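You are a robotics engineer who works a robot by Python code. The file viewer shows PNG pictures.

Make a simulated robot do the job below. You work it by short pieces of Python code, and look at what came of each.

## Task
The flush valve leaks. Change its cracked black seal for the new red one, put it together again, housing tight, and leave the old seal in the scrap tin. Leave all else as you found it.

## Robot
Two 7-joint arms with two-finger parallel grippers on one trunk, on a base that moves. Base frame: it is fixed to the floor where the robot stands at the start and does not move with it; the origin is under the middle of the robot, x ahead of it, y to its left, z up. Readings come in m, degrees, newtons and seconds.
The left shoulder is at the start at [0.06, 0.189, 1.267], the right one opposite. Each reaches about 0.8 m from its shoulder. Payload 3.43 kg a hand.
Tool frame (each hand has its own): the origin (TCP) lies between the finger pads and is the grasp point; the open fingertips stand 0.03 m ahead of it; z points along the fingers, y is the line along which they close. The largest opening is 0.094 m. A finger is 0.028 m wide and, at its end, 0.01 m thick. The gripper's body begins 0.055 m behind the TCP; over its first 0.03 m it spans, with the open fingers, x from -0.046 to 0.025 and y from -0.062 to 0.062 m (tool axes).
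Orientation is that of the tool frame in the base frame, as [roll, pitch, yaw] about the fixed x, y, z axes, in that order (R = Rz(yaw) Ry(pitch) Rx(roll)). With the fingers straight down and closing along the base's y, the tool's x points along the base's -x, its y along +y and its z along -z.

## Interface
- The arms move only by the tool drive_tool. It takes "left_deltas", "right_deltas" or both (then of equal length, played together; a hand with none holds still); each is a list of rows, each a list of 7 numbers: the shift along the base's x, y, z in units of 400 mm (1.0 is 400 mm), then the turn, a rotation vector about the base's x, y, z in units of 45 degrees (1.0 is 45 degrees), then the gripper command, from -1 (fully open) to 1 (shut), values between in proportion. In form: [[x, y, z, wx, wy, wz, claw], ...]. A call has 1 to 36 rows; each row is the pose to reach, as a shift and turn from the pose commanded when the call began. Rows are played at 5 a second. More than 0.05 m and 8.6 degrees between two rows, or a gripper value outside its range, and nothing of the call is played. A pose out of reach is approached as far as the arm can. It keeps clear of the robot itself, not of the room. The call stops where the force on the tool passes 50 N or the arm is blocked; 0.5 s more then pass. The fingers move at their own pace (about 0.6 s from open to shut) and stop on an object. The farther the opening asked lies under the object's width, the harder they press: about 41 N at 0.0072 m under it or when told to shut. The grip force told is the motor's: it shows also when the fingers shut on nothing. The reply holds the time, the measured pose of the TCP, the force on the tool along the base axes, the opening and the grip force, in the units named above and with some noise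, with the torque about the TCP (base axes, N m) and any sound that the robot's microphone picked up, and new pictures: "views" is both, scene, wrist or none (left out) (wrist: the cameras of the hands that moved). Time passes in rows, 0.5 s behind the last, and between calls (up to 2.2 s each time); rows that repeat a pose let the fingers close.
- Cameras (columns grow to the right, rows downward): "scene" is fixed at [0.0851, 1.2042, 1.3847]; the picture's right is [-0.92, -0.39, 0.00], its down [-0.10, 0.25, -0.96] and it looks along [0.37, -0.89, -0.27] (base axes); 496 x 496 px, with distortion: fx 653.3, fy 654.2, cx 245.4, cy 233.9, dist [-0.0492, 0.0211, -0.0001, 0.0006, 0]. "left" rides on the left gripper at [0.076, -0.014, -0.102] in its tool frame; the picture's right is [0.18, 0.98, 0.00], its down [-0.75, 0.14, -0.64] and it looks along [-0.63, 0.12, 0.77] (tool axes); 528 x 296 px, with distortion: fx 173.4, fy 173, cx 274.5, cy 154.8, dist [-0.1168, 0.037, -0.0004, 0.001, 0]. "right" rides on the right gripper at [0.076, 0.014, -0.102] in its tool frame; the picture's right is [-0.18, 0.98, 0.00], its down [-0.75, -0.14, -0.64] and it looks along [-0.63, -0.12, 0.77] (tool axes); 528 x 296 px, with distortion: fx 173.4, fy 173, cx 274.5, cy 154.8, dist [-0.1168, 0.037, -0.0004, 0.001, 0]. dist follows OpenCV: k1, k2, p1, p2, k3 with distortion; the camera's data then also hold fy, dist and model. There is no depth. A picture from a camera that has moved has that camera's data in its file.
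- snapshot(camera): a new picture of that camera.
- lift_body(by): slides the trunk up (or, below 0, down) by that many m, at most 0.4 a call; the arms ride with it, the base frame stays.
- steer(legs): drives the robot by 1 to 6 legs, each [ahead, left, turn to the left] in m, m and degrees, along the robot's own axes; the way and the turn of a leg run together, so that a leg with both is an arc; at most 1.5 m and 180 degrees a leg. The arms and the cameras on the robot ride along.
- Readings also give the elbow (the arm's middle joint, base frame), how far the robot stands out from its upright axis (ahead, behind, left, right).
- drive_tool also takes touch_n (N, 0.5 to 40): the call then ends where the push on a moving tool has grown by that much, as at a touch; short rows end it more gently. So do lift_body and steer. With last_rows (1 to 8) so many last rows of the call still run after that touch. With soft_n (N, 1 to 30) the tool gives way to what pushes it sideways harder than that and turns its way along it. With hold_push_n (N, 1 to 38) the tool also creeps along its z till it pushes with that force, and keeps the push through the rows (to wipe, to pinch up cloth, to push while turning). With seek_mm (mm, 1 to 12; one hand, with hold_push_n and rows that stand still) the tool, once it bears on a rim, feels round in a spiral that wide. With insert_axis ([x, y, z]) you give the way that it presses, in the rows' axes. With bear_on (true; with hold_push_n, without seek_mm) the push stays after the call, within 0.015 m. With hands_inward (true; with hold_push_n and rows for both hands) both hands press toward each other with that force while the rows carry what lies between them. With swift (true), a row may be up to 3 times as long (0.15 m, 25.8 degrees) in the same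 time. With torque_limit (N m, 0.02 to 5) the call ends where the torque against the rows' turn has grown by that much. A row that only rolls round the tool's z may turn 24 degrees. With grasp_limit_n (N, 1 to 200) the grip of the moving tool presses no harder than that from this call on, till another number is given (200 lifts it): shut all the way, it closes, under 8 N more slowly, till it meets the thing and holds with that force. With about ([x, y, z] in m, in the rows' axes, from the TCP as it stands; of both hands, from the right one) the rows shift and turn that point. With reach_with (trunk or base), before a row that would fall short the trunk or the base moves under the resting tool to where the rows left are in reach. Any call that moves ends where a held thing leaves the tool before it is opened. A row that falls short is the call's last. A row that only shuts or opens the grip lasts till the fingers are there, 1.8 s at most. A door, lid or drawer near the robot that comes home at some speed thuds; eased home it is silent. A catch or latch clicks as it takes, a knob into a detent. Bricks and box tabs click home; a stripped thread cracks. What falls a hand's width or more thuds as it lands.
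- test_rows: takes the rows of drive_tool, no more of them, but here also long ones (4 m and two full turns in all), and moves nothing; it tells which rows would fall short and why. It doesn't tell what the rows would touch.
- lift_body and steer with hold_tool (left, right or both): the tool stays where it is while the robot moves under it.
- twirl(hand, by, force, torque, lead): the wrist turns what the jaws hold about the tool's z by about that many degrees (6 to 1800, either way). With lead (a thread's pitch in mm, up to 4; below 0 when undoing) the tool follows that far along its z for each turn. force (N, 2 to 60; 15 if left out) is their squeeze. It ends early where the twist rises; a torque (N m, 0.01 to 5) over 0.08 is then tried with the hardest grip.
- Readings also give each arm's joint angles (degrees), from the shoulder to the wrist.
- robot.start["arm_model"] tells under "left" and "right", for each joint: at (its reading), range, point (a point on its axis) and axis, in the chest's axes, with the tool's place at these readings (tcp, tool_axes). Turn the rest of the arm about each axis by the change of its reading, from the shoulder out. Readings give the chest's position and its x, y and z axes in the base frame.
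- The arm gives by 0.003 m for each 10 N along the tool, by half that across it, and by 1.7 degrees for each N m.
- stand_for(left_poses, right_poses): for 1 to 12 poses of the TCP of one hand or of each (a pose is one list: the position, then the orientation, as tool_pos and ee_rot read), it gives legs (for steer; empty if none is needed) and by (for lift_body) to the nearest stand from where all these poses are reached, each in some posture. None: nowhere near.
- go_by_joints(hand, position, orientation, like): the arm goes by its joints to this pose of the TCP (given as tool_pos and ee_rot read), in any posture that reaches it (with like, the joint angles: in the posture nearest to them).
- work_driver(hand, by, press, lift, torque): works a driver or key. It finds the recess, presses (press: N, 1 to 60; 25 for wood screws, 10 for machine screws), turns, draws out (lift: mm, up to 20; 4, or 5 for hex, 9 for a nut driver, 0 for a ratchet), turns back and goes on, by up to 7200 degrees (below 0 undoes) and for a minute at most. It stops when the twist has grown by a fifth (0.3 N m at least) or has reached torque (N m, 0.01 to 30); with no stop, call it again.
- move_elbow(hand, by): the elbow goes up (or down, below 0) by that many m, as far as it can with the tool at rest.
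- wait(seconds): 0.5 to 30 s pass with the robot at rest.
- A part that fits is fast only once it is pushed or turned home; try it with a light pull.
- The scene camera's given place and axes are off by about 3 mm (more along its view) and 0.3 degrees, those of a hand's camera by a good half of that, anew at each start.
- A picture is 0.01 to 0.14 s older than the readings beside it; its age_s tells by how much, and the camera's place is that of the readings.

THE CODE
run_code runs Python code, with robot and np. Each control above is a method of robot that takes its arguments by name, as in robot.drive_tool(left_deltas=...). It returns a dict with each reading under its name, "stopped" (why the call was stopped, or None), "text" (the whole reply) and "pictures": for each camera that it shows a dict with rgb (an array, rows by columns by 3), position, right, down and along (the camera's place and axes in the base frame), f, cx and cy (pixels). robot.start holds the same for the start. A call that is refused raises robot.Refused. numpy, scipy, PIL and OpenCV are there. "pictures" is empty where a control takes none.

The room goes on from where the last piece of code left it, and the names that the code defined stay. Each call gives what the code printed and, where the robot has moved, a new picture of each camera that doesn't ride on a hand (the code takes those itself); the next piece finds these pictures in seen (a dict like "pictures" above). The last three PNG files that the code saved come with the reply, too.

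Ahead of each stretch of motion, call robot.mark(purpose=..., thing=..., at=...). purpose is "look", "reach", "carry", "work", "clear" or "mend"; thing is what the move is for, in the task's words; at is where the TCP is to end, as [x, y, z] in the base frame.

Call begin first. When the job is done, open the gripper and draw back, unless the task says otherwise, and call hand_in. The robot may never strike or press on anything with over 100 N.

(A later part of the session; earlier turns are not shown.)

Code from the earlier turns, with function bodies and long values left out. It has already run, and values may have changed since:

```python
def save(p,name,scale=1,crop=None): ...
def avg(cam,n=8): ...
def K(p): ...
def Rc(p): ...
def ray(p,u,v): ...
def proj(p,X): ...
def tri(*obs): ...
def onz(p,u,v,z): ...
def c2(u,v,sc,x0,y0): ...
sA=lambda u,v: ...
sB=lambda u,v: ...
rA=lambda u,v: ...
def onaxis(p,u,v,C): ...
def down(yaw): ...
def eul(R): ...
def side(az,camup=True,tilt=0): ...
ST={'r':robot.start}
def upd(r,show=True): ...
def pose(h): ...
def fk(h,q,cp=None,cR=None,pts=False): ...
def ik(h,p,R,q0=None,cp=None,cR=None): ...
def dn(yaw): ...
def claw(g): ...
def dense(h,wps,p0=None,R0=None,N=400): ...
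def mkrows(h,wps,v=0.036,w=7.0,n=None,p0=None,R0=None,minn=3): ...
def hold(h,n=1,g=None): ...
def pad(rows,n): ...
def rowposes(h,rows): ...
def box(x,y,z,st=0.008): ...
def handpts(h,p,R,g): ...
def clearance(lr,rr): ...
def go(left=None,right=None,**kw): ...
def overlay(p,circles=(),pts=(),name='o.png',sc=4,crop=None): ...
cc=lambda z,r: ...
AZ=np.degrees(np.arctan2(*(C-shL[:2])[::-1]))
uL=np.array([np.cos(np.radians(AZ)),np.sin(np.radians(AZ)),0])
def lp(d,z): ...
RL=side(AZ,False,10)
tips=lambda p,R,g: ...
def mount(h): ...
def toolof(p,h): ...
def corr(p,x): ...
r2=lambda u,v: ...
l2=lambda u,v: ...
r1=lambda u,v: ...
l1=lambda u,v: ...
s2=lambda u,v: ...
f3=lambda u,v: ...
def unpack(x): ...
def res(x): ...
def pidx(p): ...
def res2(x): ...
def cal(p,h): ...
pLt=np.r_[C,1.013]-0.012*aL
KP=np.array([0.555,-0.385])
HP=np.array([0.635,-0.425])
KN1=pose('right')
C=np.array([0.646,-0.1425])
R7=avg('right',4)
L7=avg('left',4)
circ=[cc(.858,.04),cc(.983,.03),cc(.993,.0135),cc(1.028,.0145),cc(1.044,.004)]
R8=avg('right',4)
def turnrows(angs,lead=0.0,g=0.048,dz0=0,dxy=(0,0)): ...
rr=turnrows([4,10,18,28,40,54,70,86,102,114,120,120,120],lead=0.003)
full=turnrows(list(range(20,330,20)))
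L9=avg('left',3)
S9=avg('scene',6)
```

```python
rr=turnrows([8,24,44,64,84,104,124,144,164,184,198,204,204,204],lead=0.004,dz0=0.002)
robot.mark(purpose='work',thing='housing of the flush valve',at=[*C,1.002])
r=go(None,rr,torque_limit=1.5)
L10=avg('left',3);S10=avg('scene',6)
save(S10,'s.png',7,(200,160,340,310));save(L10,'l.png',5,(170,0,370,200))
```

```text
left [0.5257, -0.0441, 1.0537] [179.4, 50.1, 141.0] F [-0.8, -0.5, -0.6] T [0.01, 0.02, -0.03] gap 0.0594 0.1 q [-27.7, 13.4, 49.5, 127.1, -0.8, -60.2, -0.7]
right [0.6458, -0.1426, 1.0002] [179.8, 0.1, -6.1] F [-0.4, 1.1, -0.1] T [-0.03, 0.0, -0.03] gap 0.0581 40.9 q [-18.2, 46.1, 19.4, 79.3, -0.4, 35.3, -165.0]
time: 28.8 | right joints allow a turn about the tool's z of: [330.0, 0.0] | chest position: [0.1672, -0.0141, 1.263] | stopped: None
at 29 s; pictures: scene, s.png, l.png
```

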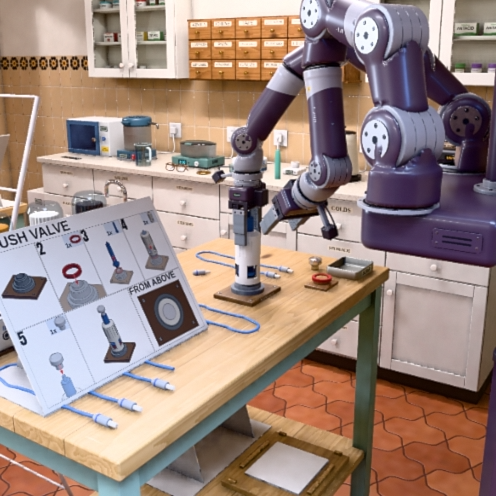

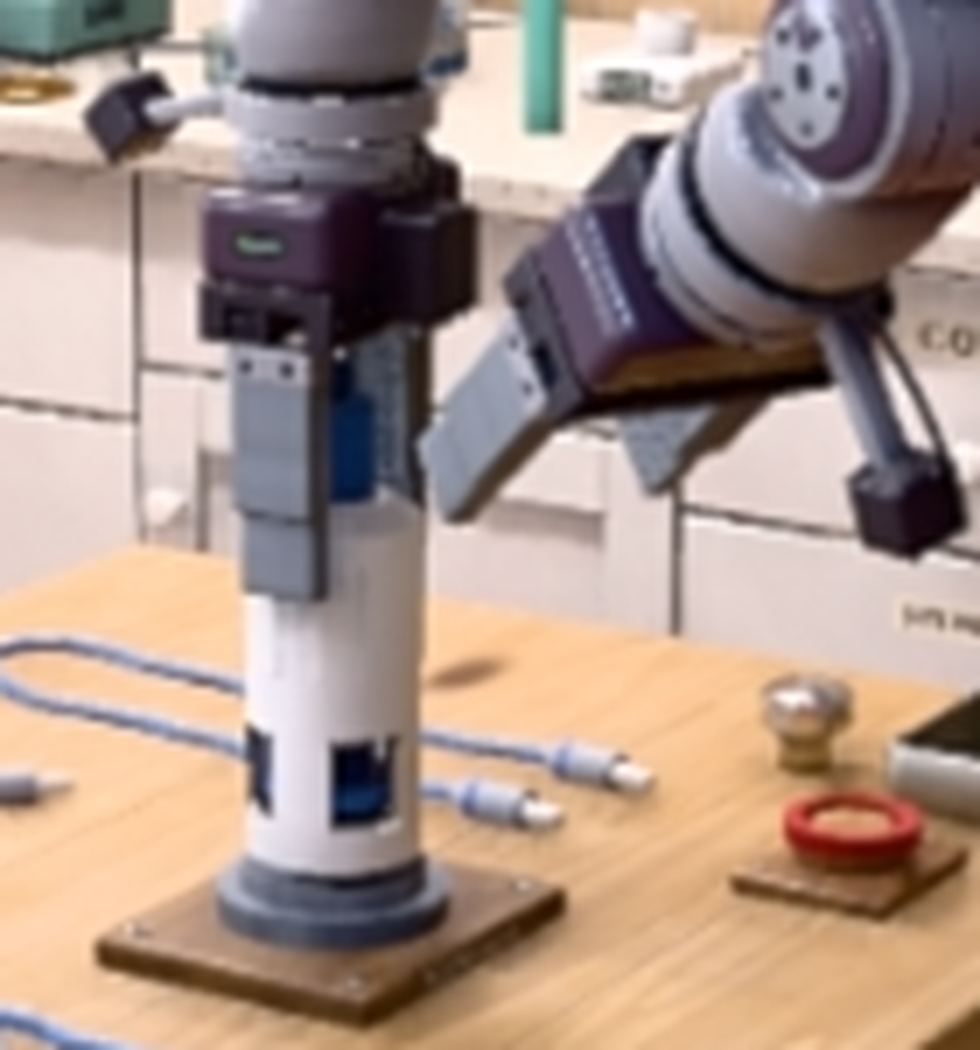

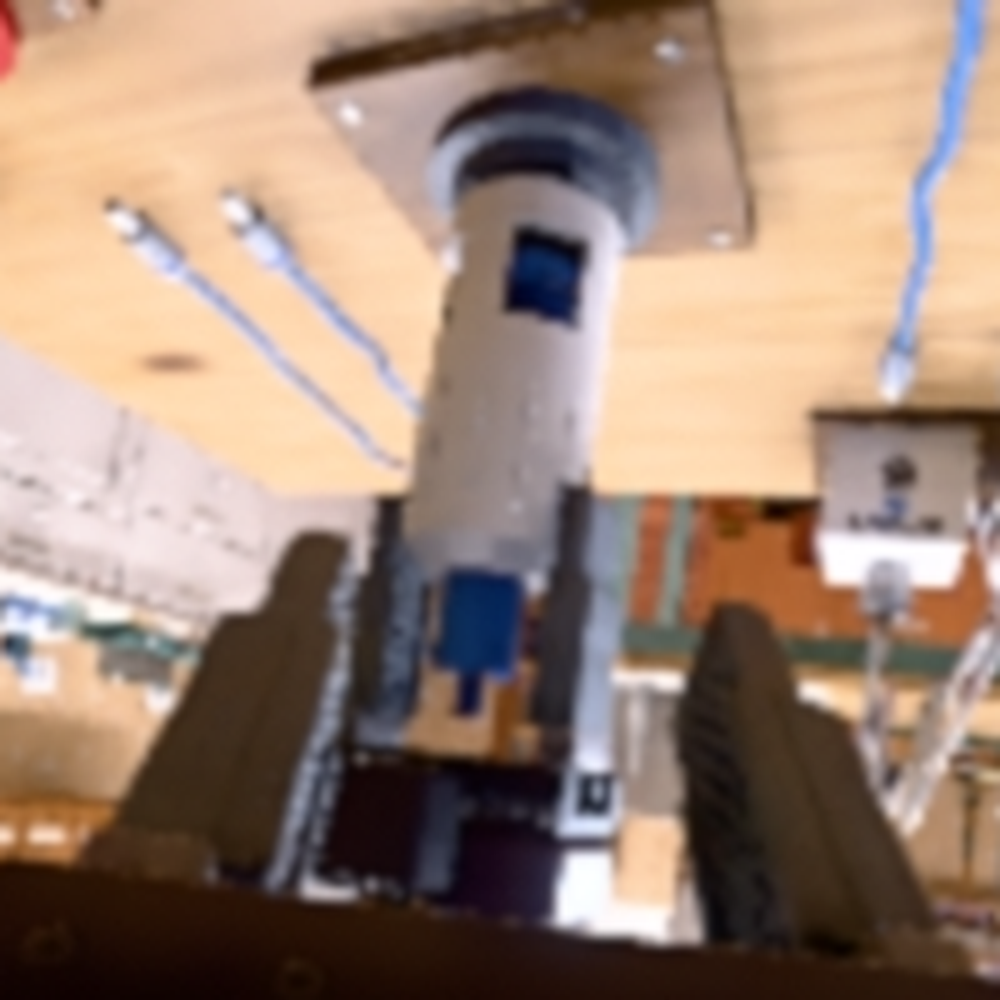

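```python
HO1=pose('right')
robot.mark(purpose='work',thing='housing of the flush valve',at=[*C,1.025])
r=go(None,[[0,0,z/.4,0,0,0,claw(0.048)] for z in (0.002,0.005,0.008,0.012,0.016,0.02,0.025)],touch_n=7)
L11=avg('left',3);save(L11,'l.png',5,(170,0,370,200))
```

```text
left [0.5257, -0.0441, 1.0537] [179.4, 50.1, 141.0] F [-0.2, 0.9, 0.5] T [0.01, -0.01, -0.03] gap 0.0594 0.1 q [-27.7, 13.4, 49.5, 127.1, -0.8, -60.2, -0.7]
right [0.6473, -0.1417, 1.0261] [179.8, 0.2, -6.2] F [-0.5, 0.8, -1.1] T [-0.02, -0.01, 0.02] gap 0.0581 40.8 q [-18.2, 43.2, 18.6, 80.5, -0.3, 38.0, -164.9]
time: 30.7 | right joints allow a turn about the tool's z of: [330.0, 0.0] | chest position: [0.1671, -0.0141, 1.263] | stopped: None
at 31 s; pictures: scene, l.png
```

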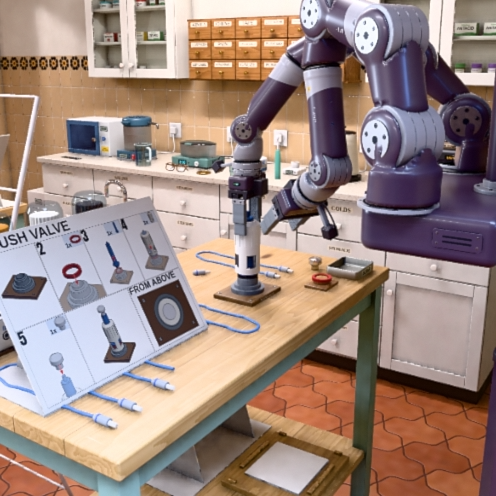

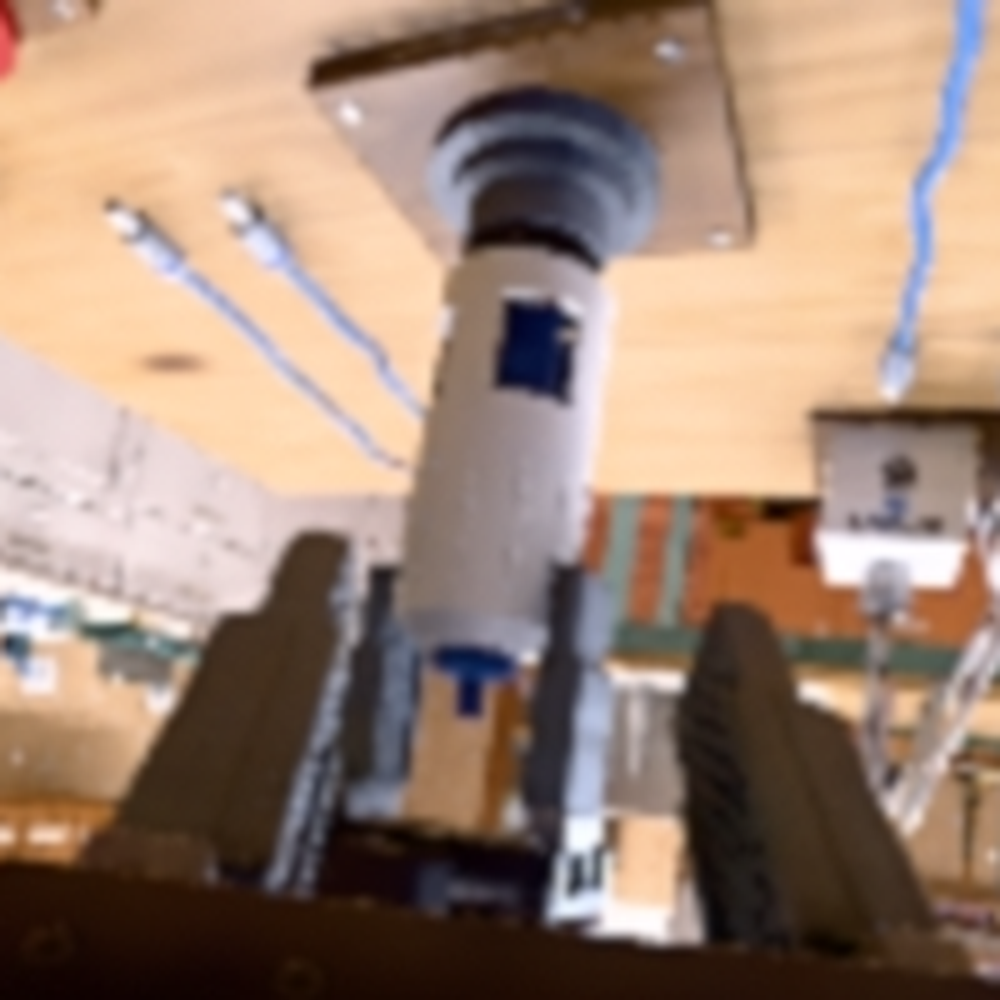

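```python
pr,Rr=pose('right'); a0=pr[:2].copy()
def hpath(top):
    return mkrows('right',[((*a0,1.10),None,None),((*a0,top-0.012),None,None),((a0[0]-0.003,a0[1]-0.035,top),dn(-11),None),((0.638,-0.30,1.13),dn(-28),None),((0.635,-0.415,1.02),dn(-43),None),((*HP,0.985),dn(-44),None)],v=0.03)
rr=hpath(1.203)
print(len(rr),robot.test_rows(right_deltas=rr)['text'])
for p,R,g in rowposes('right',rr): print(p,ik('right',p,R))
print(onaxis(cal(L11,'left'),*l2(537,275),C),onaxis(cal(L11,'left'),*l2(448,272),C),onaxis(cal(L11,'left'),*l2(611,295),C))
```

```text
21 right hand would fall short: row 7, 8, 9, 10 (row 7: joint 6 at its end (1 is at the shoulder); short by 0.027 m and 1.0 degrees; another posture of the arm reaches the last pose; with reach_with the robot looks for a place from which the rows are in reach)
[ 0.6473 -0.1417  1.0337] (array([ -18.2,   42.5,   18.1,   80.5,   -0.2,   39. , -165.1]), 0.0)
[ 0.6473 -0.1417  1.0556] (array([ -18.2,   40.1,   17.2,   81.3,   -0.2,   41.5, -165.1]), 0.0)
[ 0.6473 -0.1417  1.0844] (array([ -18.2,   37.3,   15.8,   82. ,   -0.2,   45. , -165.1]), 0.0)
[ 0.6473 -0.1417  1.1131] (array([ -18.2,   34.8,   14.3,   82.3,   -0.2,   48.8, -165.1]), 0.0)
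[ 0.6473 -0.1417  1.1419] (array([ -18.2,   32.7,   12.6,   82. ,   -0.2,   52.9, -165.1]), 0.0)
[ 0.6473 -0.1417  1.1707] (array([ -18.2,   42.1,  -12.3,   94.9,   -0.2,   55. , -165.1]), 1.31)
[ 0.6467 -0.1478  1.1964] (array([ -17.4,   38.4,  -12.3,   96.4,   -0.1,   55. , -165.1]), 8.51)
[ 0.6444 -0.1755  1.203 ] (array([ -13.9,   36.8,  -12.3,   97.7,    0. ,   55. , -164.8]), 8.79)
[ 0.6426 -0.2036  1.1977] (array([ -10.4,   37.2,  -12.3,   98.1,    0. ,   55. , -164.5]), 6.38)
[ 0.6411 -0.2291  1.1847] (array([  -7.1,   38.9,  -12.3,   97.7,    0. ,   55. , -164.3]), 2.04)
[ 0.6399 -0.2525  1.168 ] (array([  -4.1,   28.8,   11.9,   84.2,    0. ,   55. , -164. ]), 0.0)
[ 0.6389 -0.2749  1.15  ] (array([  -1.2,   30.3,   12.9,   84.3,    0. ,   52.5, -163.8]), 0.0)
[ 0.6381 -0.2974  1.132 ] (array([   1.6,   32.1,   13.8,   83.8,    0. ,   50.2, -163.6]), 0.0)
[ 0.6373 -0.3206  1.115 ] (array([   4.5,   34.2,   14.4,   82.8,    0. ,   48.5, -163.3]), 0.0)
[ 0.6366 -0.3437  1.0978] (array([   7.3,   36.7,   14.8,   81.4,    0. ,   47. , -163. ]), 0.0)
[ 0.636  -0.3661  1.0798] (array([   9.9,   39.6,   15.1,   79.5,    0. ,   45.7, -162.7]), 0.0)
[ 0.6354 -0.387   1.0601] (array([  12.3,   42.9,   15.3,   77.2,    0.1,   44.5, -162.3]), 0.0)
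[ 0.6351 -0.4051  1.0378] (array([  14.3,   46.6,   15.4,   74.7,    0.1,   43.2, -162.1]), 0.0)
[ 0.635  -0.418   1.0122] (array([  15.7,   50.7,   15.5,   72.1,    0.1,   41.7, -162. ]), 0.0)
[ 0.635  -0.4236  0.9917] (array([  16.3,   53.7,   15.7,   70.3,    0.1,   40.3, -162. ]), 0.0)
[ 0.635 -0.425  0.985] (array([  16.4,   54.7,   15.7,   69.7,    0.1,   39.9, -162.1]), 0.0)
[ 0.647  -0.141   0.8882] [ 0.6273 -0.1636  0.8942] [ 0.66   -0.1185  0.8922]
at 31 s; pictures: scene
```

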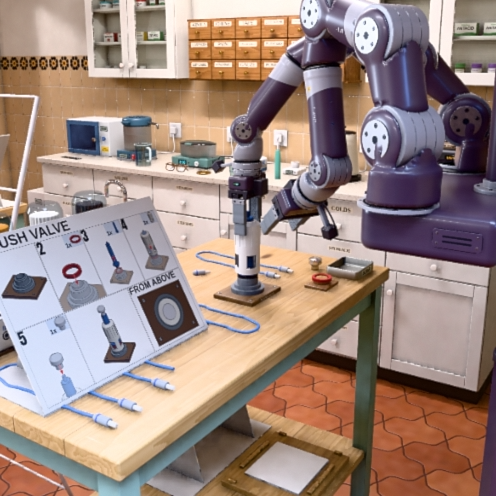

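```python
cp=np.array(ST['r']['chest position'])+[0,0,0.07];cR=np.array(ST['r']['chest axes']).T
for p,y in [((*C,1.205),-6),((*C,0.905),-6),((*KP,0.88),-40),((*HP,0.965),-44),((0.5,-0.268,0.88),-25),((0.46,-0.39,0.88),-50)]:
    print(p,ik('right',np.array(p),dn(y),cp=cp,cR=cR))
for p,R in [(pLt,RL),(pLt+[0,0,.06],RL),(pLt+[0,0,.05]-0.15*uL,RL),(pLt+[0,0,.05]-0.15*uL,side(AZ,False,30))]: print(p,ik('left',p,R,cp=cp,cR=cR))
```

```text
(np.float64(0.646), np.float64(-0.1425), 1.205) (array([ -18. ,   32.7,   13.2,   82.7,    0. ,   51.3, -165.6]), 0.0)
(np.float64(0.646), np.float64(-0.1425), 0.905) (array([ -18. ,   72.9,   19.3,   62.2,    0. ,   25.6, -165.6]), 0.0)
(np.float64(0.555), np.float64(-0.385), 0.88) (array([  16.3,   69. ,   27. ,   70. ,    0.2,   14. , -166. ]), 0.0)
(np.float64(0.635), np.float64(-0.425), 0.965) (array([  16.4,   68.5,   15.6,   61.5,    0.1,   34.5, -162.1]), 0.0)
(0.5, -0.268, 0.88) (array([   1.2,   59.1,   39.4,   83.7,   -0.7,   -2.4, -165.1]), 0.0)
(0.46, -0.39, 0.88) (array([  24.5,   60.9,   36.4,   83.8,   -2.4,   -1.1, -161.7]), 0.0)
[ 0.6364 -0.1352  1.0151] (array([-28.3,  63. ,  44.9,  79.7,  -0.6, -87.6,  -0.1]), 0.0)
[ 0.6364 -0.1352  1.0751] (array([-28.3,  49. ,  48.1,  88.6,  -0.6, -85.7,  -0.1]), 0.0)
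[ 0.519  -0.0419  1.0651] (array([ -27.6,   42.9,   71.8,   95.7,   -1.3, -110.4,   -0.7]), 0.0)
[ 0.519  -0.0419  1.0651] (array([-27.8,  29.3,  63.7, 111.2,  -0.9, -84.2,  -0.5]), 0.0)
at 31 s; pictures: none, as the robot has not moved
```

```python
robot.mark(purpose='carry',thing='housing of the flush valve',at=[*HP,0.97])
r=upd(robot.lift_body(by=0.07))
pr,Rr=pose('right')
rr=mkrows('right',[((*a0,1.15),None,None),((*a0,1.192),None,None),((a0[0]-0.003,a0[1]-0.04,1.208),dn(-11),None),((0.638,-0.30,1.14),dn(-28),None),((0.635,-0.415,1.025),dn(-43),None),((*HP,0.985),dn(-44),None)],v=0.03)
t=robot.test_rows(right_deltas=rr)['text'];print(t)
print([p for p,R,g in rowposes('right',rr)])
L12=avg('left',3);save(L12,'l.png',5,(170,0,370,200))
```

```text
left [0.5251, -0.0451, 1.1236] [179.4, 50.1, 141.0] F [1.0, -0.5, -0.4] T [0.01, 0.03, 0.02] gap 0.0594 0.0 q [-27.7, 13.4, 49.5, 127.1, -0.7, -60.2, -0.7]
right [0.6471, -0.142, 1.0953] [179.8, 0.2, -6.2] F [0.5, 1.0, -0.6] T [0.0, -0.01, 0.01] gap 0.0581 41.1 q [-18.3, 45.5, 13.5, 83.9, -0.3, 37.2, -164.8]
time: 32.1 | chest position: [0.167, -0.0136, 1.333] | stopped: None
every row is in reach
[array([ 0.6471, -0.1419,  1.1028]), array([ 0.6472, -0.1418,  1.1246]), array([ 0.6473, -0.1417,  1.1533]), array([ 0.6473, -0.1417,  1.1819]), array([ 0.6462, -0.1559,  1.2026]), array([ 0.6442, -0.1838,  1.208 ]), array([ 0.6424, -0.2115,  1.2015]), array([ 0.641 , -0.2367,  1.188 ]), array([ 0.6397, -0.26  ,  1.1715]), array([ 0.6387, -0.2824,  1.1537]), array([ 0.6378, -0.3051,  1.1362]), array([ 0.6371, -0.328 ,  1.1192]), array([ 0.6364, -0.3506,  1.1016]), array([ 0.6358, -0.3722,  1.0828]), array([ 0.6353, -0.392 ,  1.0621]), array([ 0.635 , -0.4084,  1.0387]), array([ 0.635 , -0.4192,  1.0123]), array([ 0.635 , -0.4239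,  0.9917]), array([ 0.635, -0.425,  0.985])]
at 32 s; pictures: scene, l.png
```

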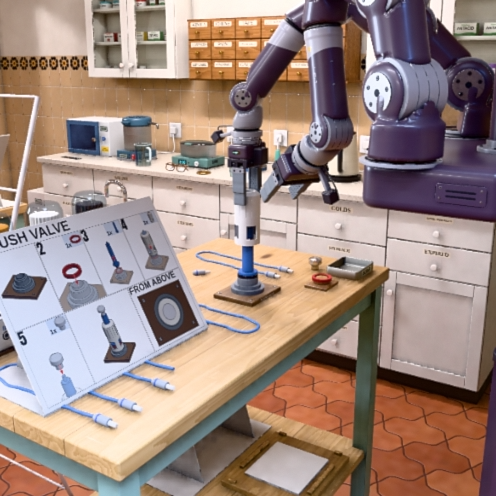

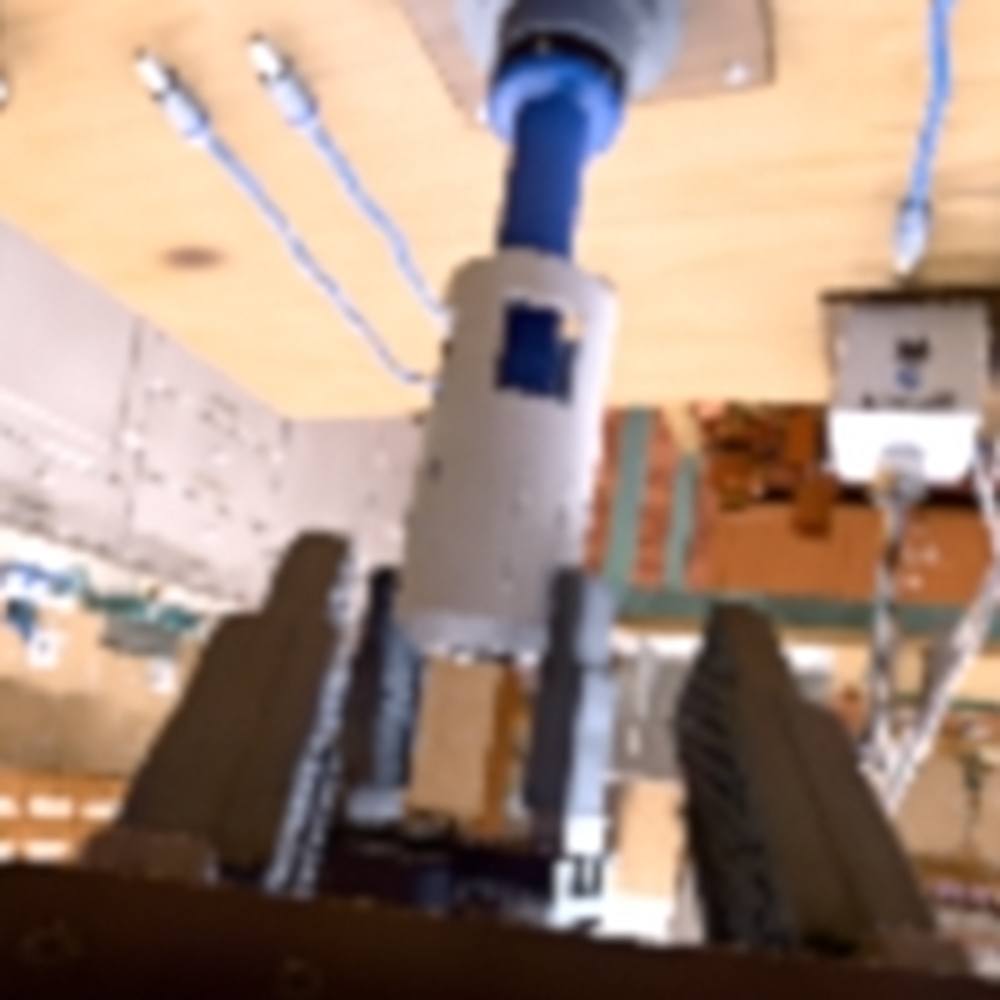

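```python
C=np.array([0.6463,-0.1423])
RL4=side(AZ,False,40);a4=RL4[:,2]
pLg=np.r_[C,0.987]-0.010*a4
lr=hold('left',8)+mkrows('left',[(pLg-0.07*a4,RL4,0.06),(pLg,RL4,0.056)],v=0.022)
n=max(len(lr),len(rr));lr=pad(lr,n);rr=pad(rr,n)
print(n,np.array(clearance(lr,rr)));t=robot.test_rows(left_deltas=lr,right_deltas=rr)['text'];print(t)
assert 'every row' in t
r=go(lr,rr)
r=go(None,[[0,0,-z/.4,0,0,0,claw(0.048)] for z in np.arange(0.003,0.0241,0.003)],touch_n=3)
print(pLg)
L13=avg('left',4);R13=avg('right',3);S13=avg('scene',6)
circ=[cc(.858,.04),cc(.885,.0245),cc(.9,.023),cc(.95,.0145)]
overlay(cal(L13,'left'),circ,name='l.png',sc=5,crop=(170,0,370,200))
save(R13,'r.png',2);save(S13,'s.png',7,(200,170,340,310))
```

```text
19 [0.067 0.083 0.093 0.1   0.118 0.136 0.148 0.159 0.168 0.171 0.172 0.175
 0.179 0.182 0.185 0.184 0.178 0.171 0.169]
every row is in reach
left [0.6403, -0.1374, 0.9957] [180.0, 49.8, 141.5] F [0.6, 0.3, -0.2] T [-0.01, 0.01, 0.0] gap 0.0566 0.0 q [-28.1, 49.6, 41.9, 85.3, -0.8, -46.7, 0.1]
right [0.6356, -0.4234, 0.9855] [-179.8, -0.1, -43.9] F [0.8, 1.0, -0.1] T [0.01, -0.02, -0.01] gap 0.0581 41.2 q [16.3, 65.1, 14.0, 66.4, 0.3, 34.2, -162.4]
time: 37.0 | left joints allow a turn about the tool's z of: [170.0, -170.0] | right joints allow a turn about the tool's z of: [330.0, -10.0] | chest position: [0.1681, -0.0158, 1.3328] | stopped: None
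left [0.6404, -0.1373, 0.9955] [180.0, 49.7, 141.5] F [1.3, -0.4, -0.2] T [0.02, 0.0, 0.03] gap 0.0566 0.0 q [-28.1, 49.6, 41.9, 85.3, -0.8, -46.7, 0.1]
right [0.6343, -0.4245, 0.9657] [-179.7, 0.0, -43.9] F [0.2, 1.1, 2.0] T [0.05, -0.05, -0.01] gap 0.0581 41.2 q [16.4, 68.3, 14.0, 64.1, 0.5, 33.4, -162.6]
time: 39.3 | right joints allow a turn about the tool's z of: [330.0, -10.0] | chest position: [0.1681, -0.0156, 1.3328] | stopped in row 8 (right hand): the force on the tool changed by as much as was asked; the commanded pose now lies on the row's line, as far along as the tool got | stopped: stopped in row 8 (right hand): the force on the tool changed by as much as was asked; the commanded pose now lies on the row's line, as far along as the tool got
[ 0.6403 -0.1375  0.9934]
at 39 s; pictures: scene, l.png, r.png, s.png
```

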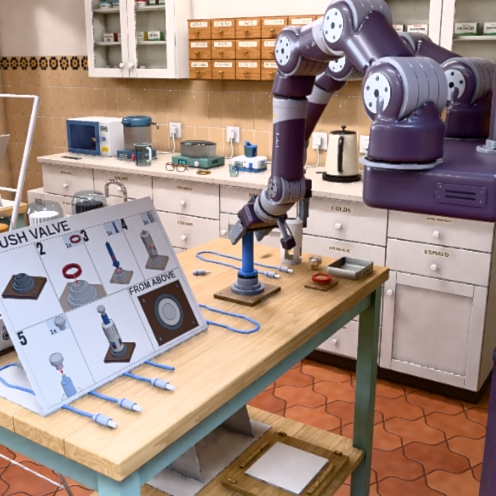

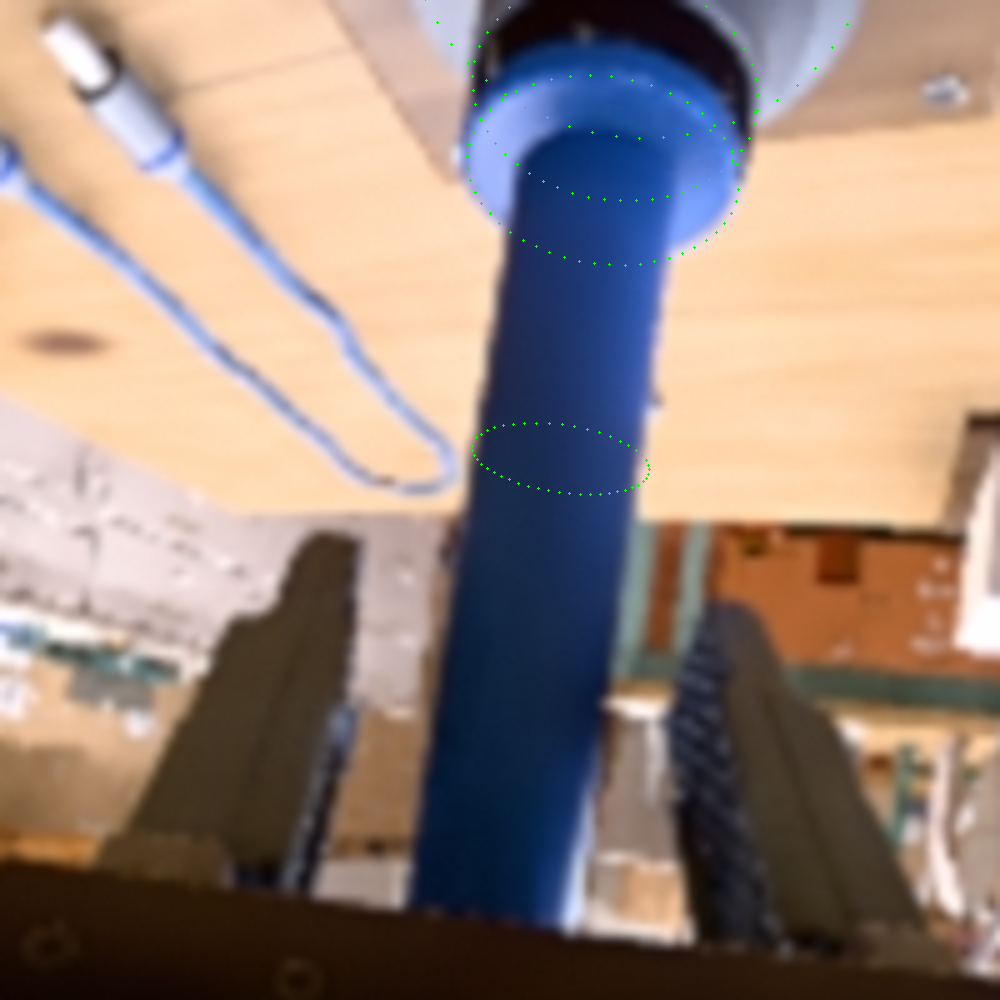

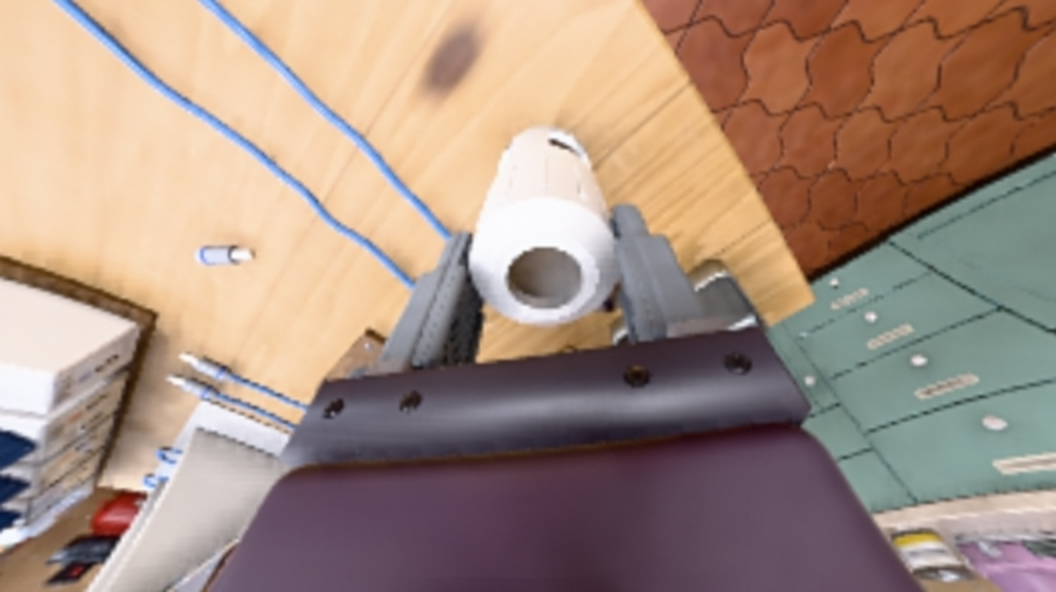

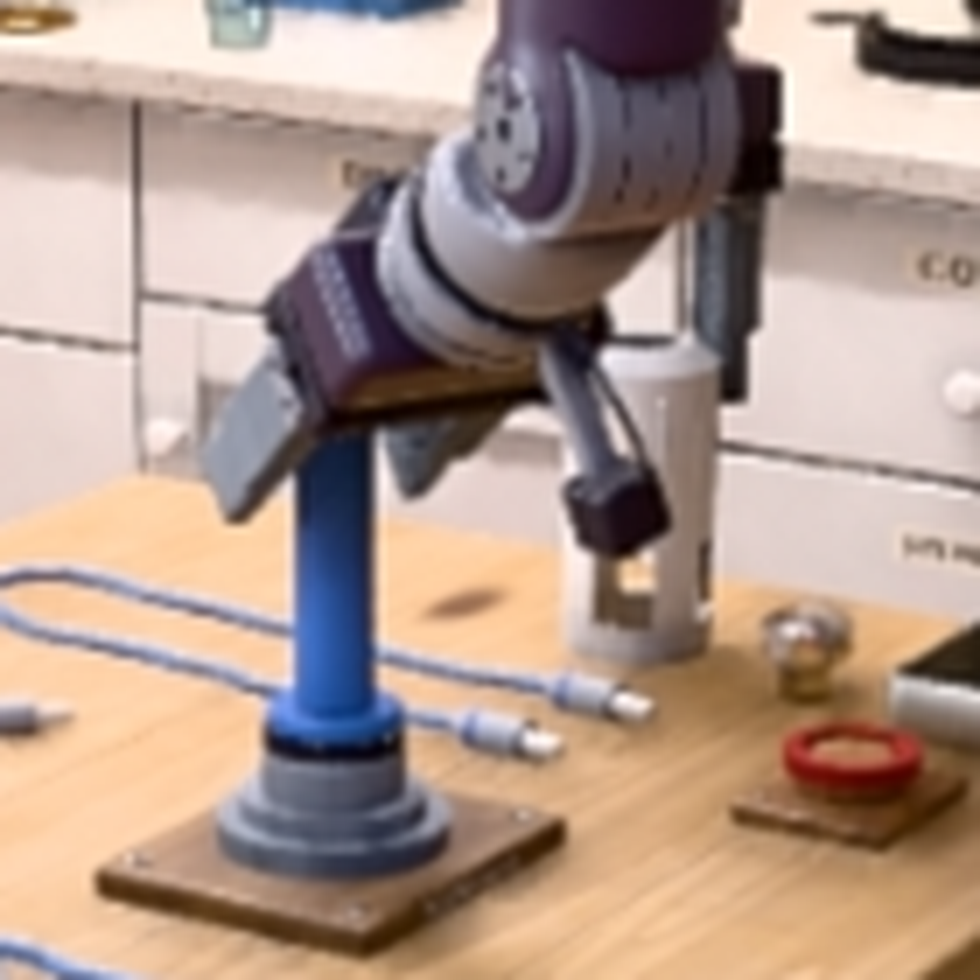

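```python
HO2=pose('right')
robot.mark(purpose='reach',thing='tube of the flush valve',at=list(pLg))
lr=[[0,0,0,0,0,0,claw(g)] for g in (0.04,0.031,0.019,0.019)]
rr=[[0,0,0,0,0,0,claw(g)] for g in (0.064,0.076,0.076,0.076)]
r=go(lr,rr)
TU1=pose('left'); L14=avg('left',4); R14=avg('right',4); print(toolof(L14,'left')[0])
robot.mark(purpose='carry',thing='tube of the flush valve',at=list(TU1[0]+[0,0,0.05]))
lr=[[0,0,z/.4,0,0,0,claw(0.019)] for z in (0.003,0.009,0.017,0.027,0.037,0.046,0.05)]
rr=[[0,0,z/.4,0,0,0,claw(0.076)] for z in (0.003,0.009,0.017,0.027,0.037,0.046,0.05)]
r=go(lr,rr,touch_n=10)
L15=avg('left',4);S15=avg('scene',6)
save(L14,'l0.png',4,(170,0,370,200));save(L15,'l.png',4,(170,0,370,200));save(S15,'s.png',7,(200,170,340,310))
```

```text
left [0.6407, -0.1375, 0.9955] [-179.8, 49.9, 141.7] F [-0.9, -0.3, 0.2] T [0.09, 0.05, 0.01] gap 0.0304 38.4 q [-28.0, 49.7, 41.9, 85.2, -1.0, -46.6, 0.2]
right [0.6343, -0.4246, 0.9657] [-179.8, -0.3, -43.8] F [0.3, 0.2, 0.8] T [-0.04, -0.02, -0.02] gap 0.0762 0.0 q [16.3, 68.1, 14.1, 64.3, 0.1, 33.0, -162.1]
time: 40.9 | left joints allow a turn about the tool's z of: [170.0, -170.0] | right joints allow a turn about the tool's z of: [330.0, -10.0] | chest position: [0.168, -0.0157, 1.3328] | stopped: None
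[ 0.6395 -0.1364  0.9959]
left [0.6408, -0.137, 1.0446] [-179.7, 49.9, 141.7] F [0.6, 0.1, 0.4] T [0.05, -0.02, 0.0] gap 0.0304 37.8 q [-28.0, 40.0, 41.5, 92.3, -1.1, -43.8, 0.4]
right [0.6338, -0.4249, 1.0156] [-179.8, -0.3, -43.8] F [0.4, 0.3, 0.0] T [0.02, -0.03, 0.0] gap 0.0762 0.1 q [16.4, 60.3, 14.3, 69.4, 0.1, 35.6, -162.3]
time: 43.5 | left joints allow a turn about the tool's z of: [170.0, -170.0] | right joints allow a turn about the tool's z of: [330.0, -10.0] | chest position: [0.168, -0.0157, 1.3328] | stopped: None
at 44 s; pictures: scene, l0.png, l.png, s.png
```

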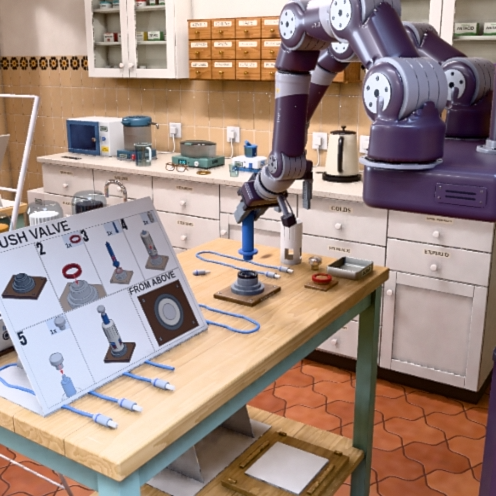

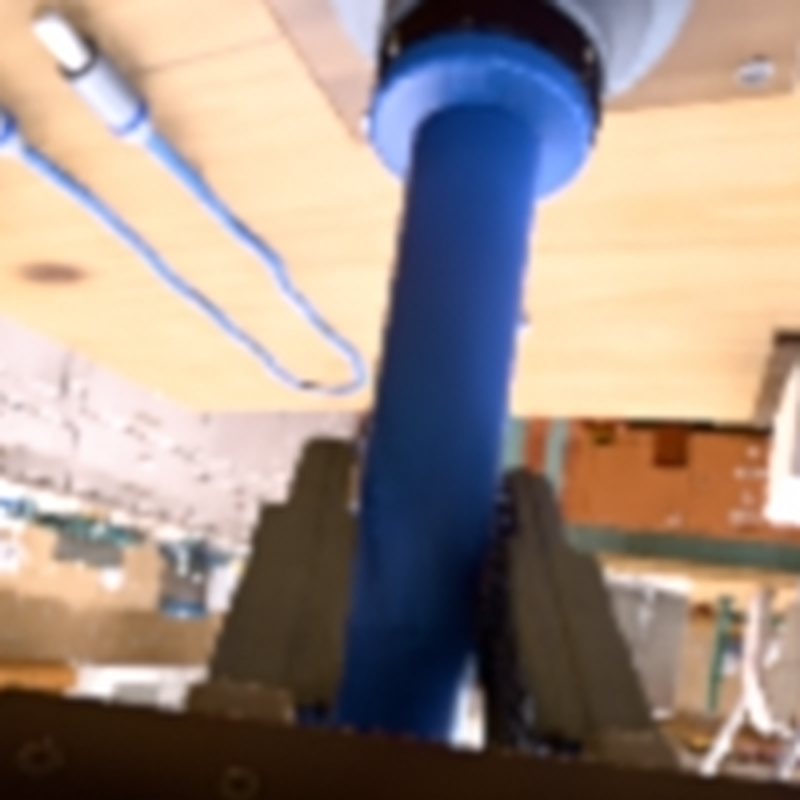

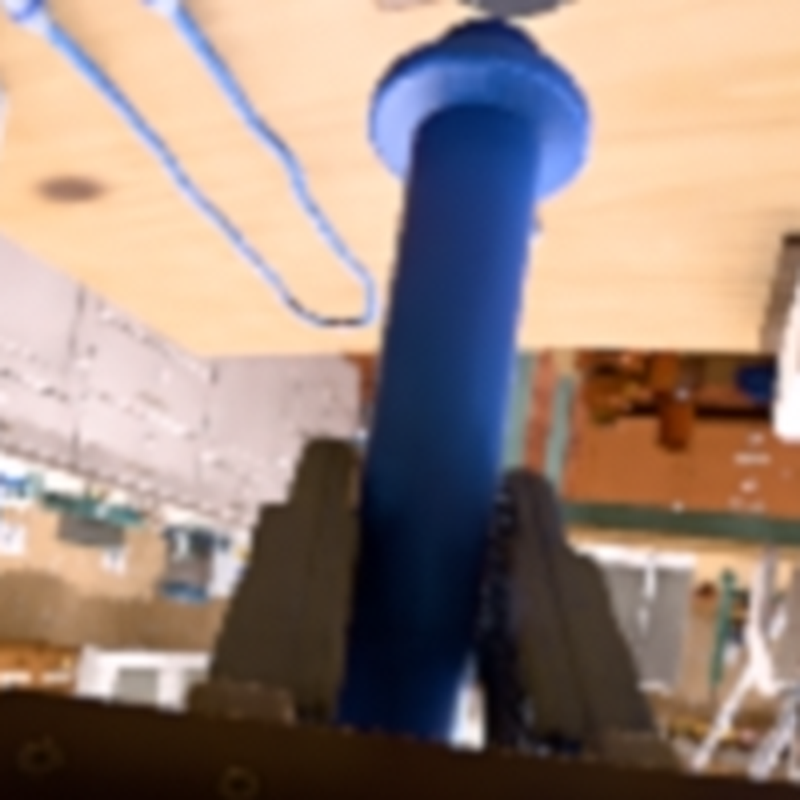

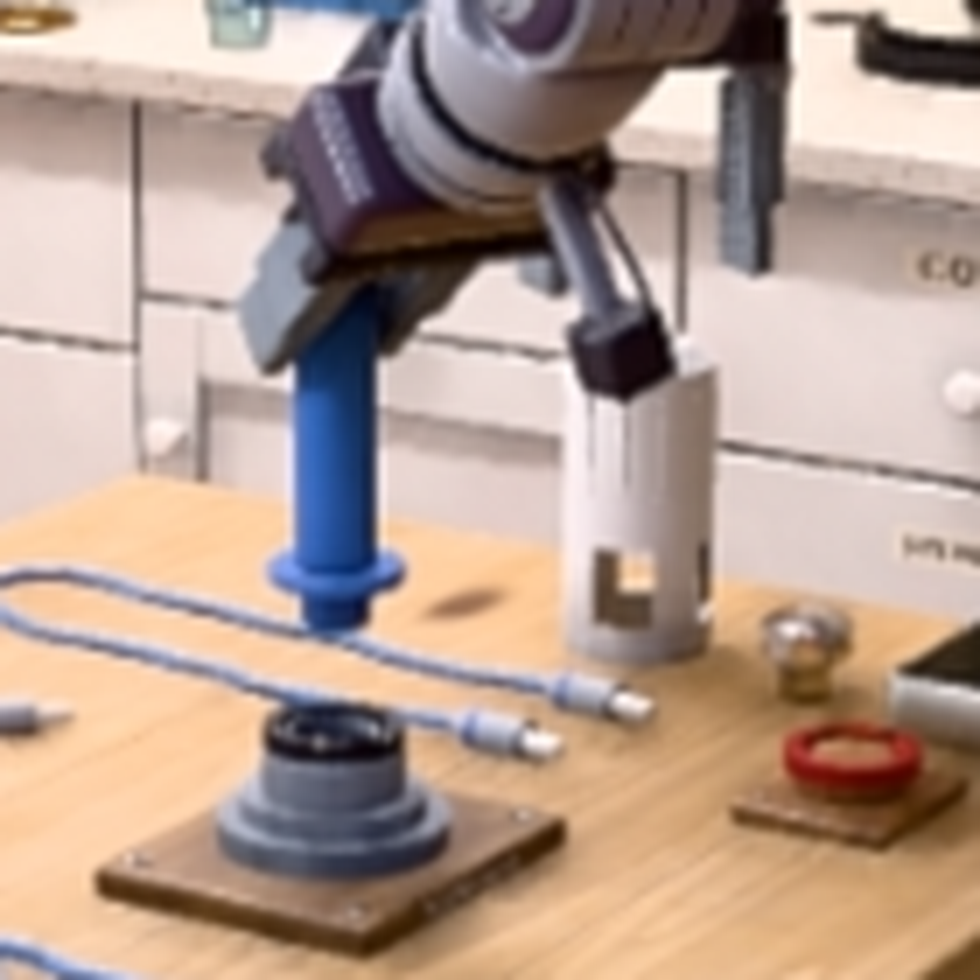

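```python
nL=np.array([-uL[1],uL[0],0])
pl,Rl=pose('left');pr,Rr=pose('right'); TU2=(pl,Rl)
pLw=pl-0.14*uL+0.075*nL
lr=mkrows('left',[(pLw,None,None)],v=0.03)
rr=mkrows('right',[((0.638,-0.33,1.022),dn(-33),0.07),((0.645,-0.19,0.995),dn(-17),0.066),((*C,0.945),dn(-12),0.064)],v=0.03)
n=max(len(lr),len(rr));lr=pad(lr,n);rr=pad(rr,n)
print(n,np.array(clearance(lr,rr)));t=robot.test_rows(left_deltas=lr,right_deltas=rr)['text'];print(t)
assert 'every row' in t
robot.mark(purpose='reach',thing='cracked black seal',at=[*C,0.945])
r=go(lr,rr)
L16=avg('left',5);R16=avg('right',5);S16=avg('scene',8)
print(toolof(R16,'right')[0])
circ=[cc(.858,.04),cc(.884,.024),cc(.894,.024)]
overlay(cal(L16,'left'),circ,name='l.png',sc=8,crop=(180,10,300,130))
overlay(cal(R16,'right'),circ,name='r.png',sc=7,crop=(200,50,350,180))
overlay(cal(S16,'scene'),circ,name='s.png',sc=12,crop=(210,235,290,310))
```

```text
13 [0.177 0.175 0.172 0.169 0.166 0.164 0.155 0.134 0.108 0.083 0.065 0.054
 0.051]
every row is in reach
left [0.5758, 0.0094, 1.0462] [-179.7, 49.9, 141.8] F [0.8, 0.1, 0.0] T [0.04, 0.01, 0.02] gap 0.0304 38.8 q [-6.4, 30.2, 55.1, 110.1, -19.1, -64.3, -6.3]
right [0.6492, -0.1428, 0.9447] [179.7, 0.2, -12.0] F [-0.7, 0.1, -0.2] T [-0.01, -0.02, -0.01] gap 0.0648 0.1 q [-18.2, 65.9, 19.1, 68.3, -0.6, 26.9, -158.9]
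time: 47.3 | left joints allow a turn about the tool's z of: [170.0, -180.0] | right joints allow a turn about the tool's z of: [330.0, -10.0] | chest position: [0.1678, -0.0134, 1.3333] | stopped: None
[ 0.646  -0.1431  0.9457]
at 47 s; pictures: scene, l.png, r.png, s.png
```

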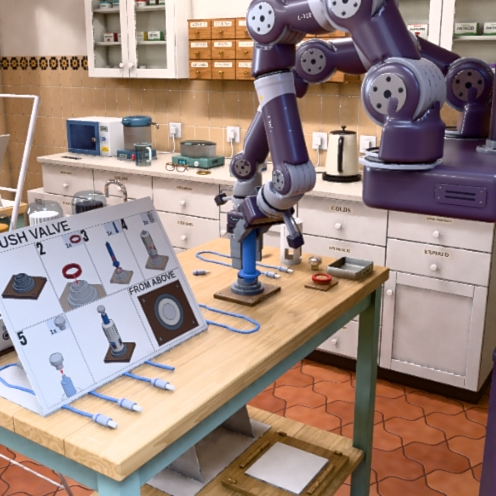

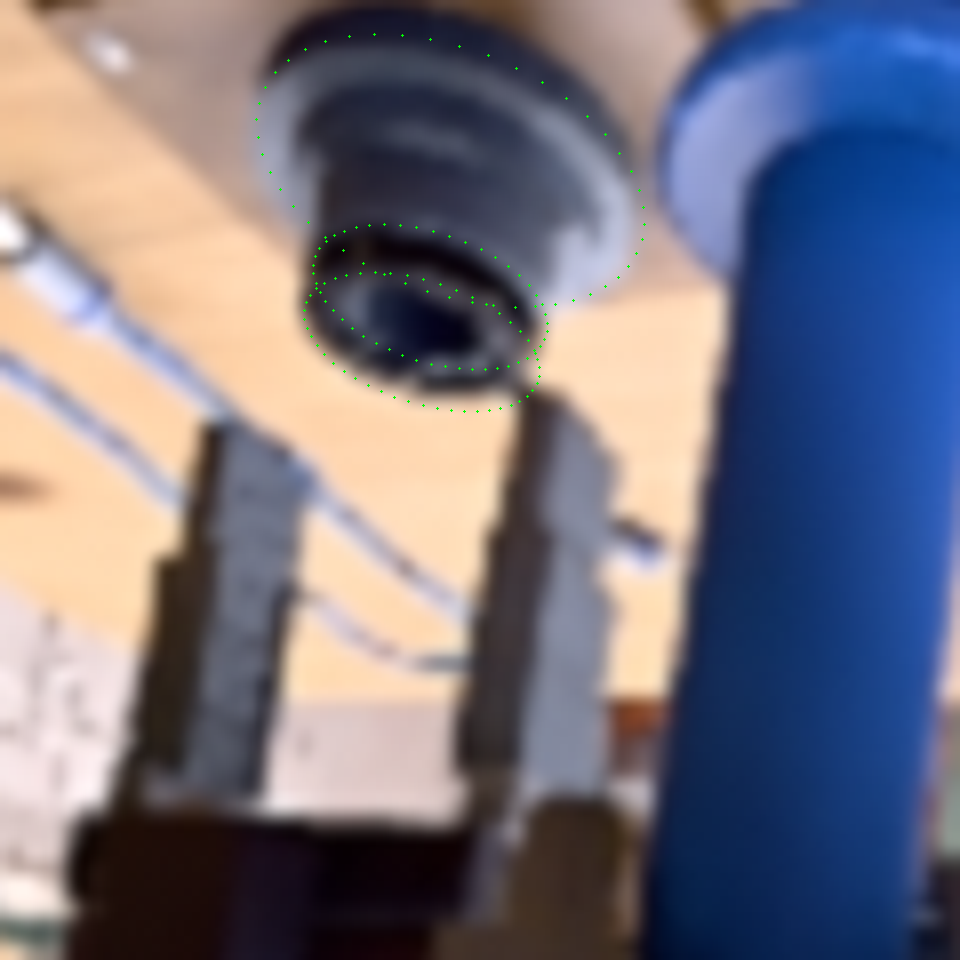

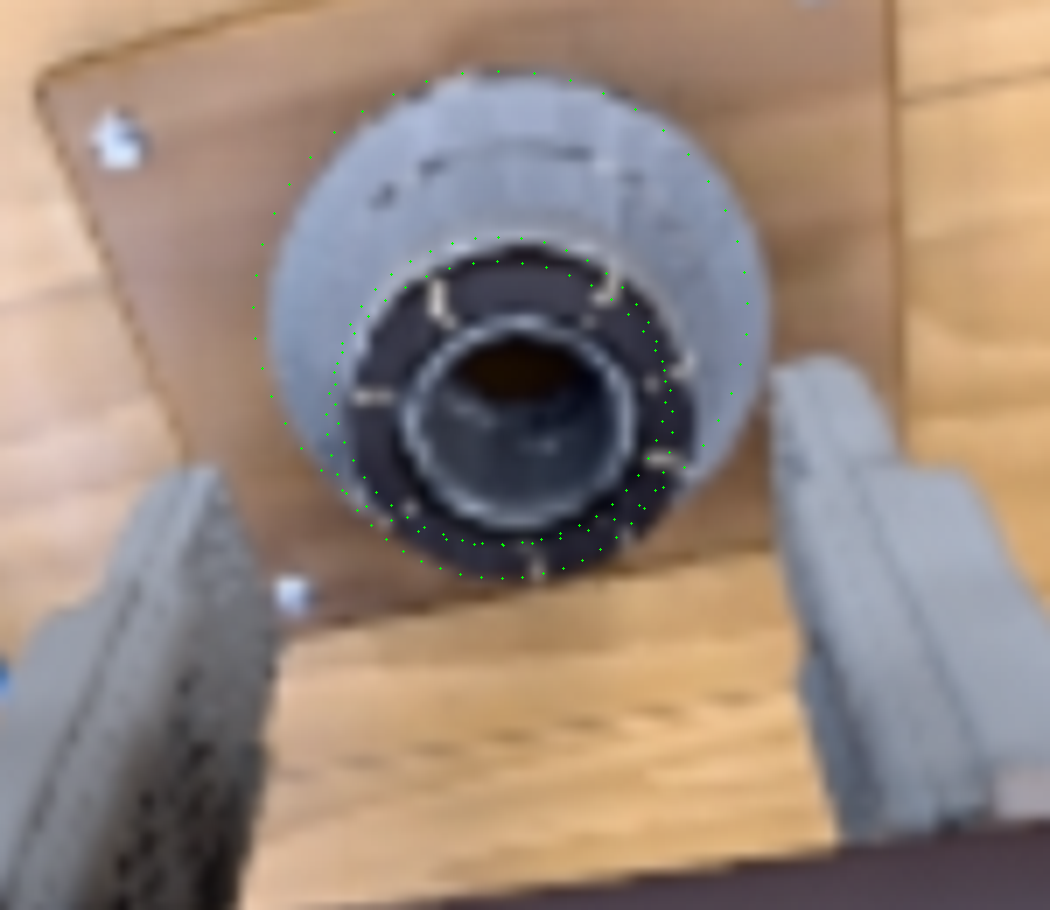

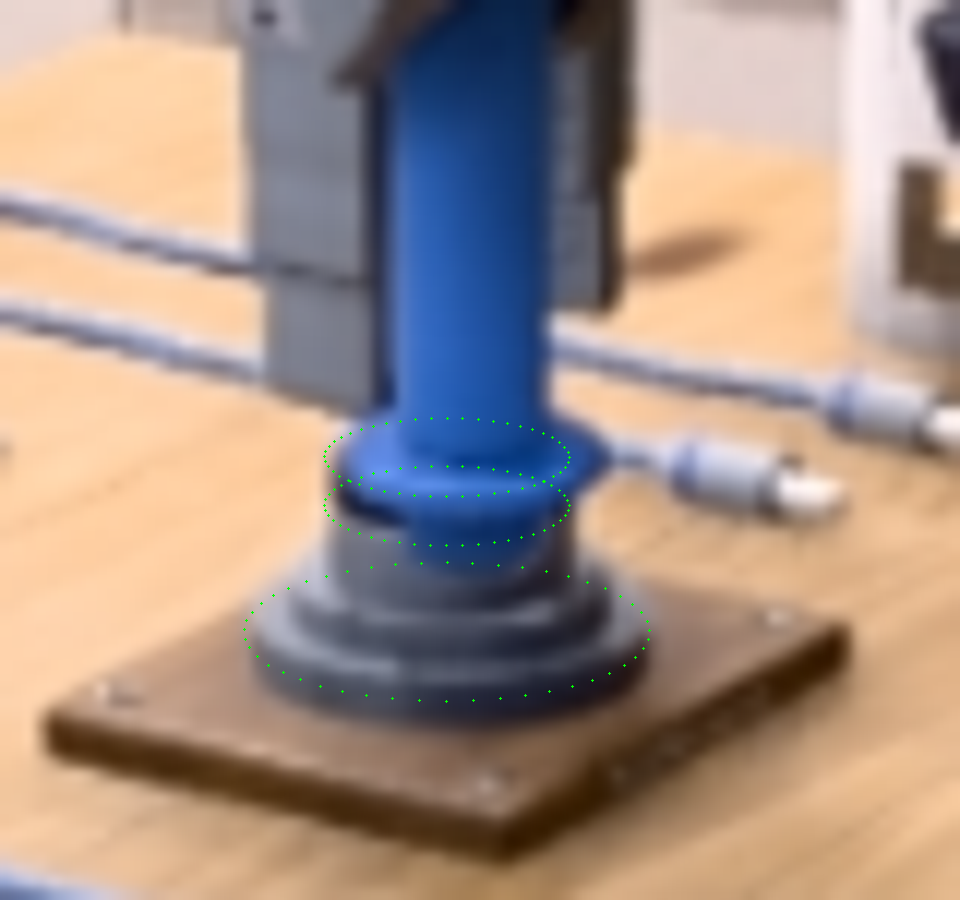

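```python
def intool(p,h,u,v,zt_):
    T=toolof(p,h); o,d=ray(cal(p,h),u,v); o=T[1].T@(o-T[0]); d=T[1].T@d; return o+d*(zt_-o[2])/d[2]
def circfit(P):
    P=np.array(P)[:,:2]; A=np.c_[2*P,np.ones(len(P))]; s=np.linalg.lstsq(A,(P**2).sum(1),rcond=None)[0]; return s[:2],np.sqrt(s[2]+s[:2]@s[:2])
r7=lambda u,v:c2(u,v,7,200,50)
for zz in (0.05,0.053,0.056):
    print(zz,'spigot',circfit([intool(R16,'right',*r7(u,v),zz) for u,v in [(403,422),(637,420),(520,315),(520,530),(437,347),(603,345),(437,498),(603,496)]]),'seal',circfit([intool(R16,'right',*r7(u,v),zz) for u,v in [(347,420),(697,420),(520,579),(400,541),(640,535),(365,490),(683,485)]]))
print('tips',intool(R16,'right',*r7(214,467),.03),intool(R16,'right',*r7(775,370),.03))
pr,Rr=pose('right')
tp=[pr+Rr@np.array([sx*.0128,sy*(.0324+e),.03]) for sx in (1,-1) for sy in (1,-1) for e in (0.001,0.01)]
overlay(cal(L16,'left'),[cc(.884,.024),cc(.892,.024)],tp,name='l.png',sc=10,crop=(190,20,280,100))
overlay(cal(S16,'scene'),[],tp,name='s.png',sc=12,crop=(210,235,290,310))
overlay(cal(S15,'scene'),[cc(.884,.024),cc(.892,.024)],name='s2.png',sc=16,crop=(225,255,275,305))
```

```text
0.05 spigot (array([0.0013, 0.0019]), np.float64(0.01601750923438915)) seal (array([0.0005, 0.0019]), np.float64(0.024031891073251304))
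0.053 spigot (array([-0.0002,  0.0016]), np.float64(0.016330661766256454)) seal (array([-0.001 ,  0.0017]), np.float64(0.02450172988682855))
0.056 spigot (array([-0.0016,  0.0014]), np.float64(0.01664381429812375)) seal (array([-0.0024,  0.0014]), np.float64(0.024971568700405795))
tips [ 0.0128 -0.0341  0.03  ] [0.0127 0.0341 0.03  ]
at 47 s; pictures: l.png, s.png, s2.png
```

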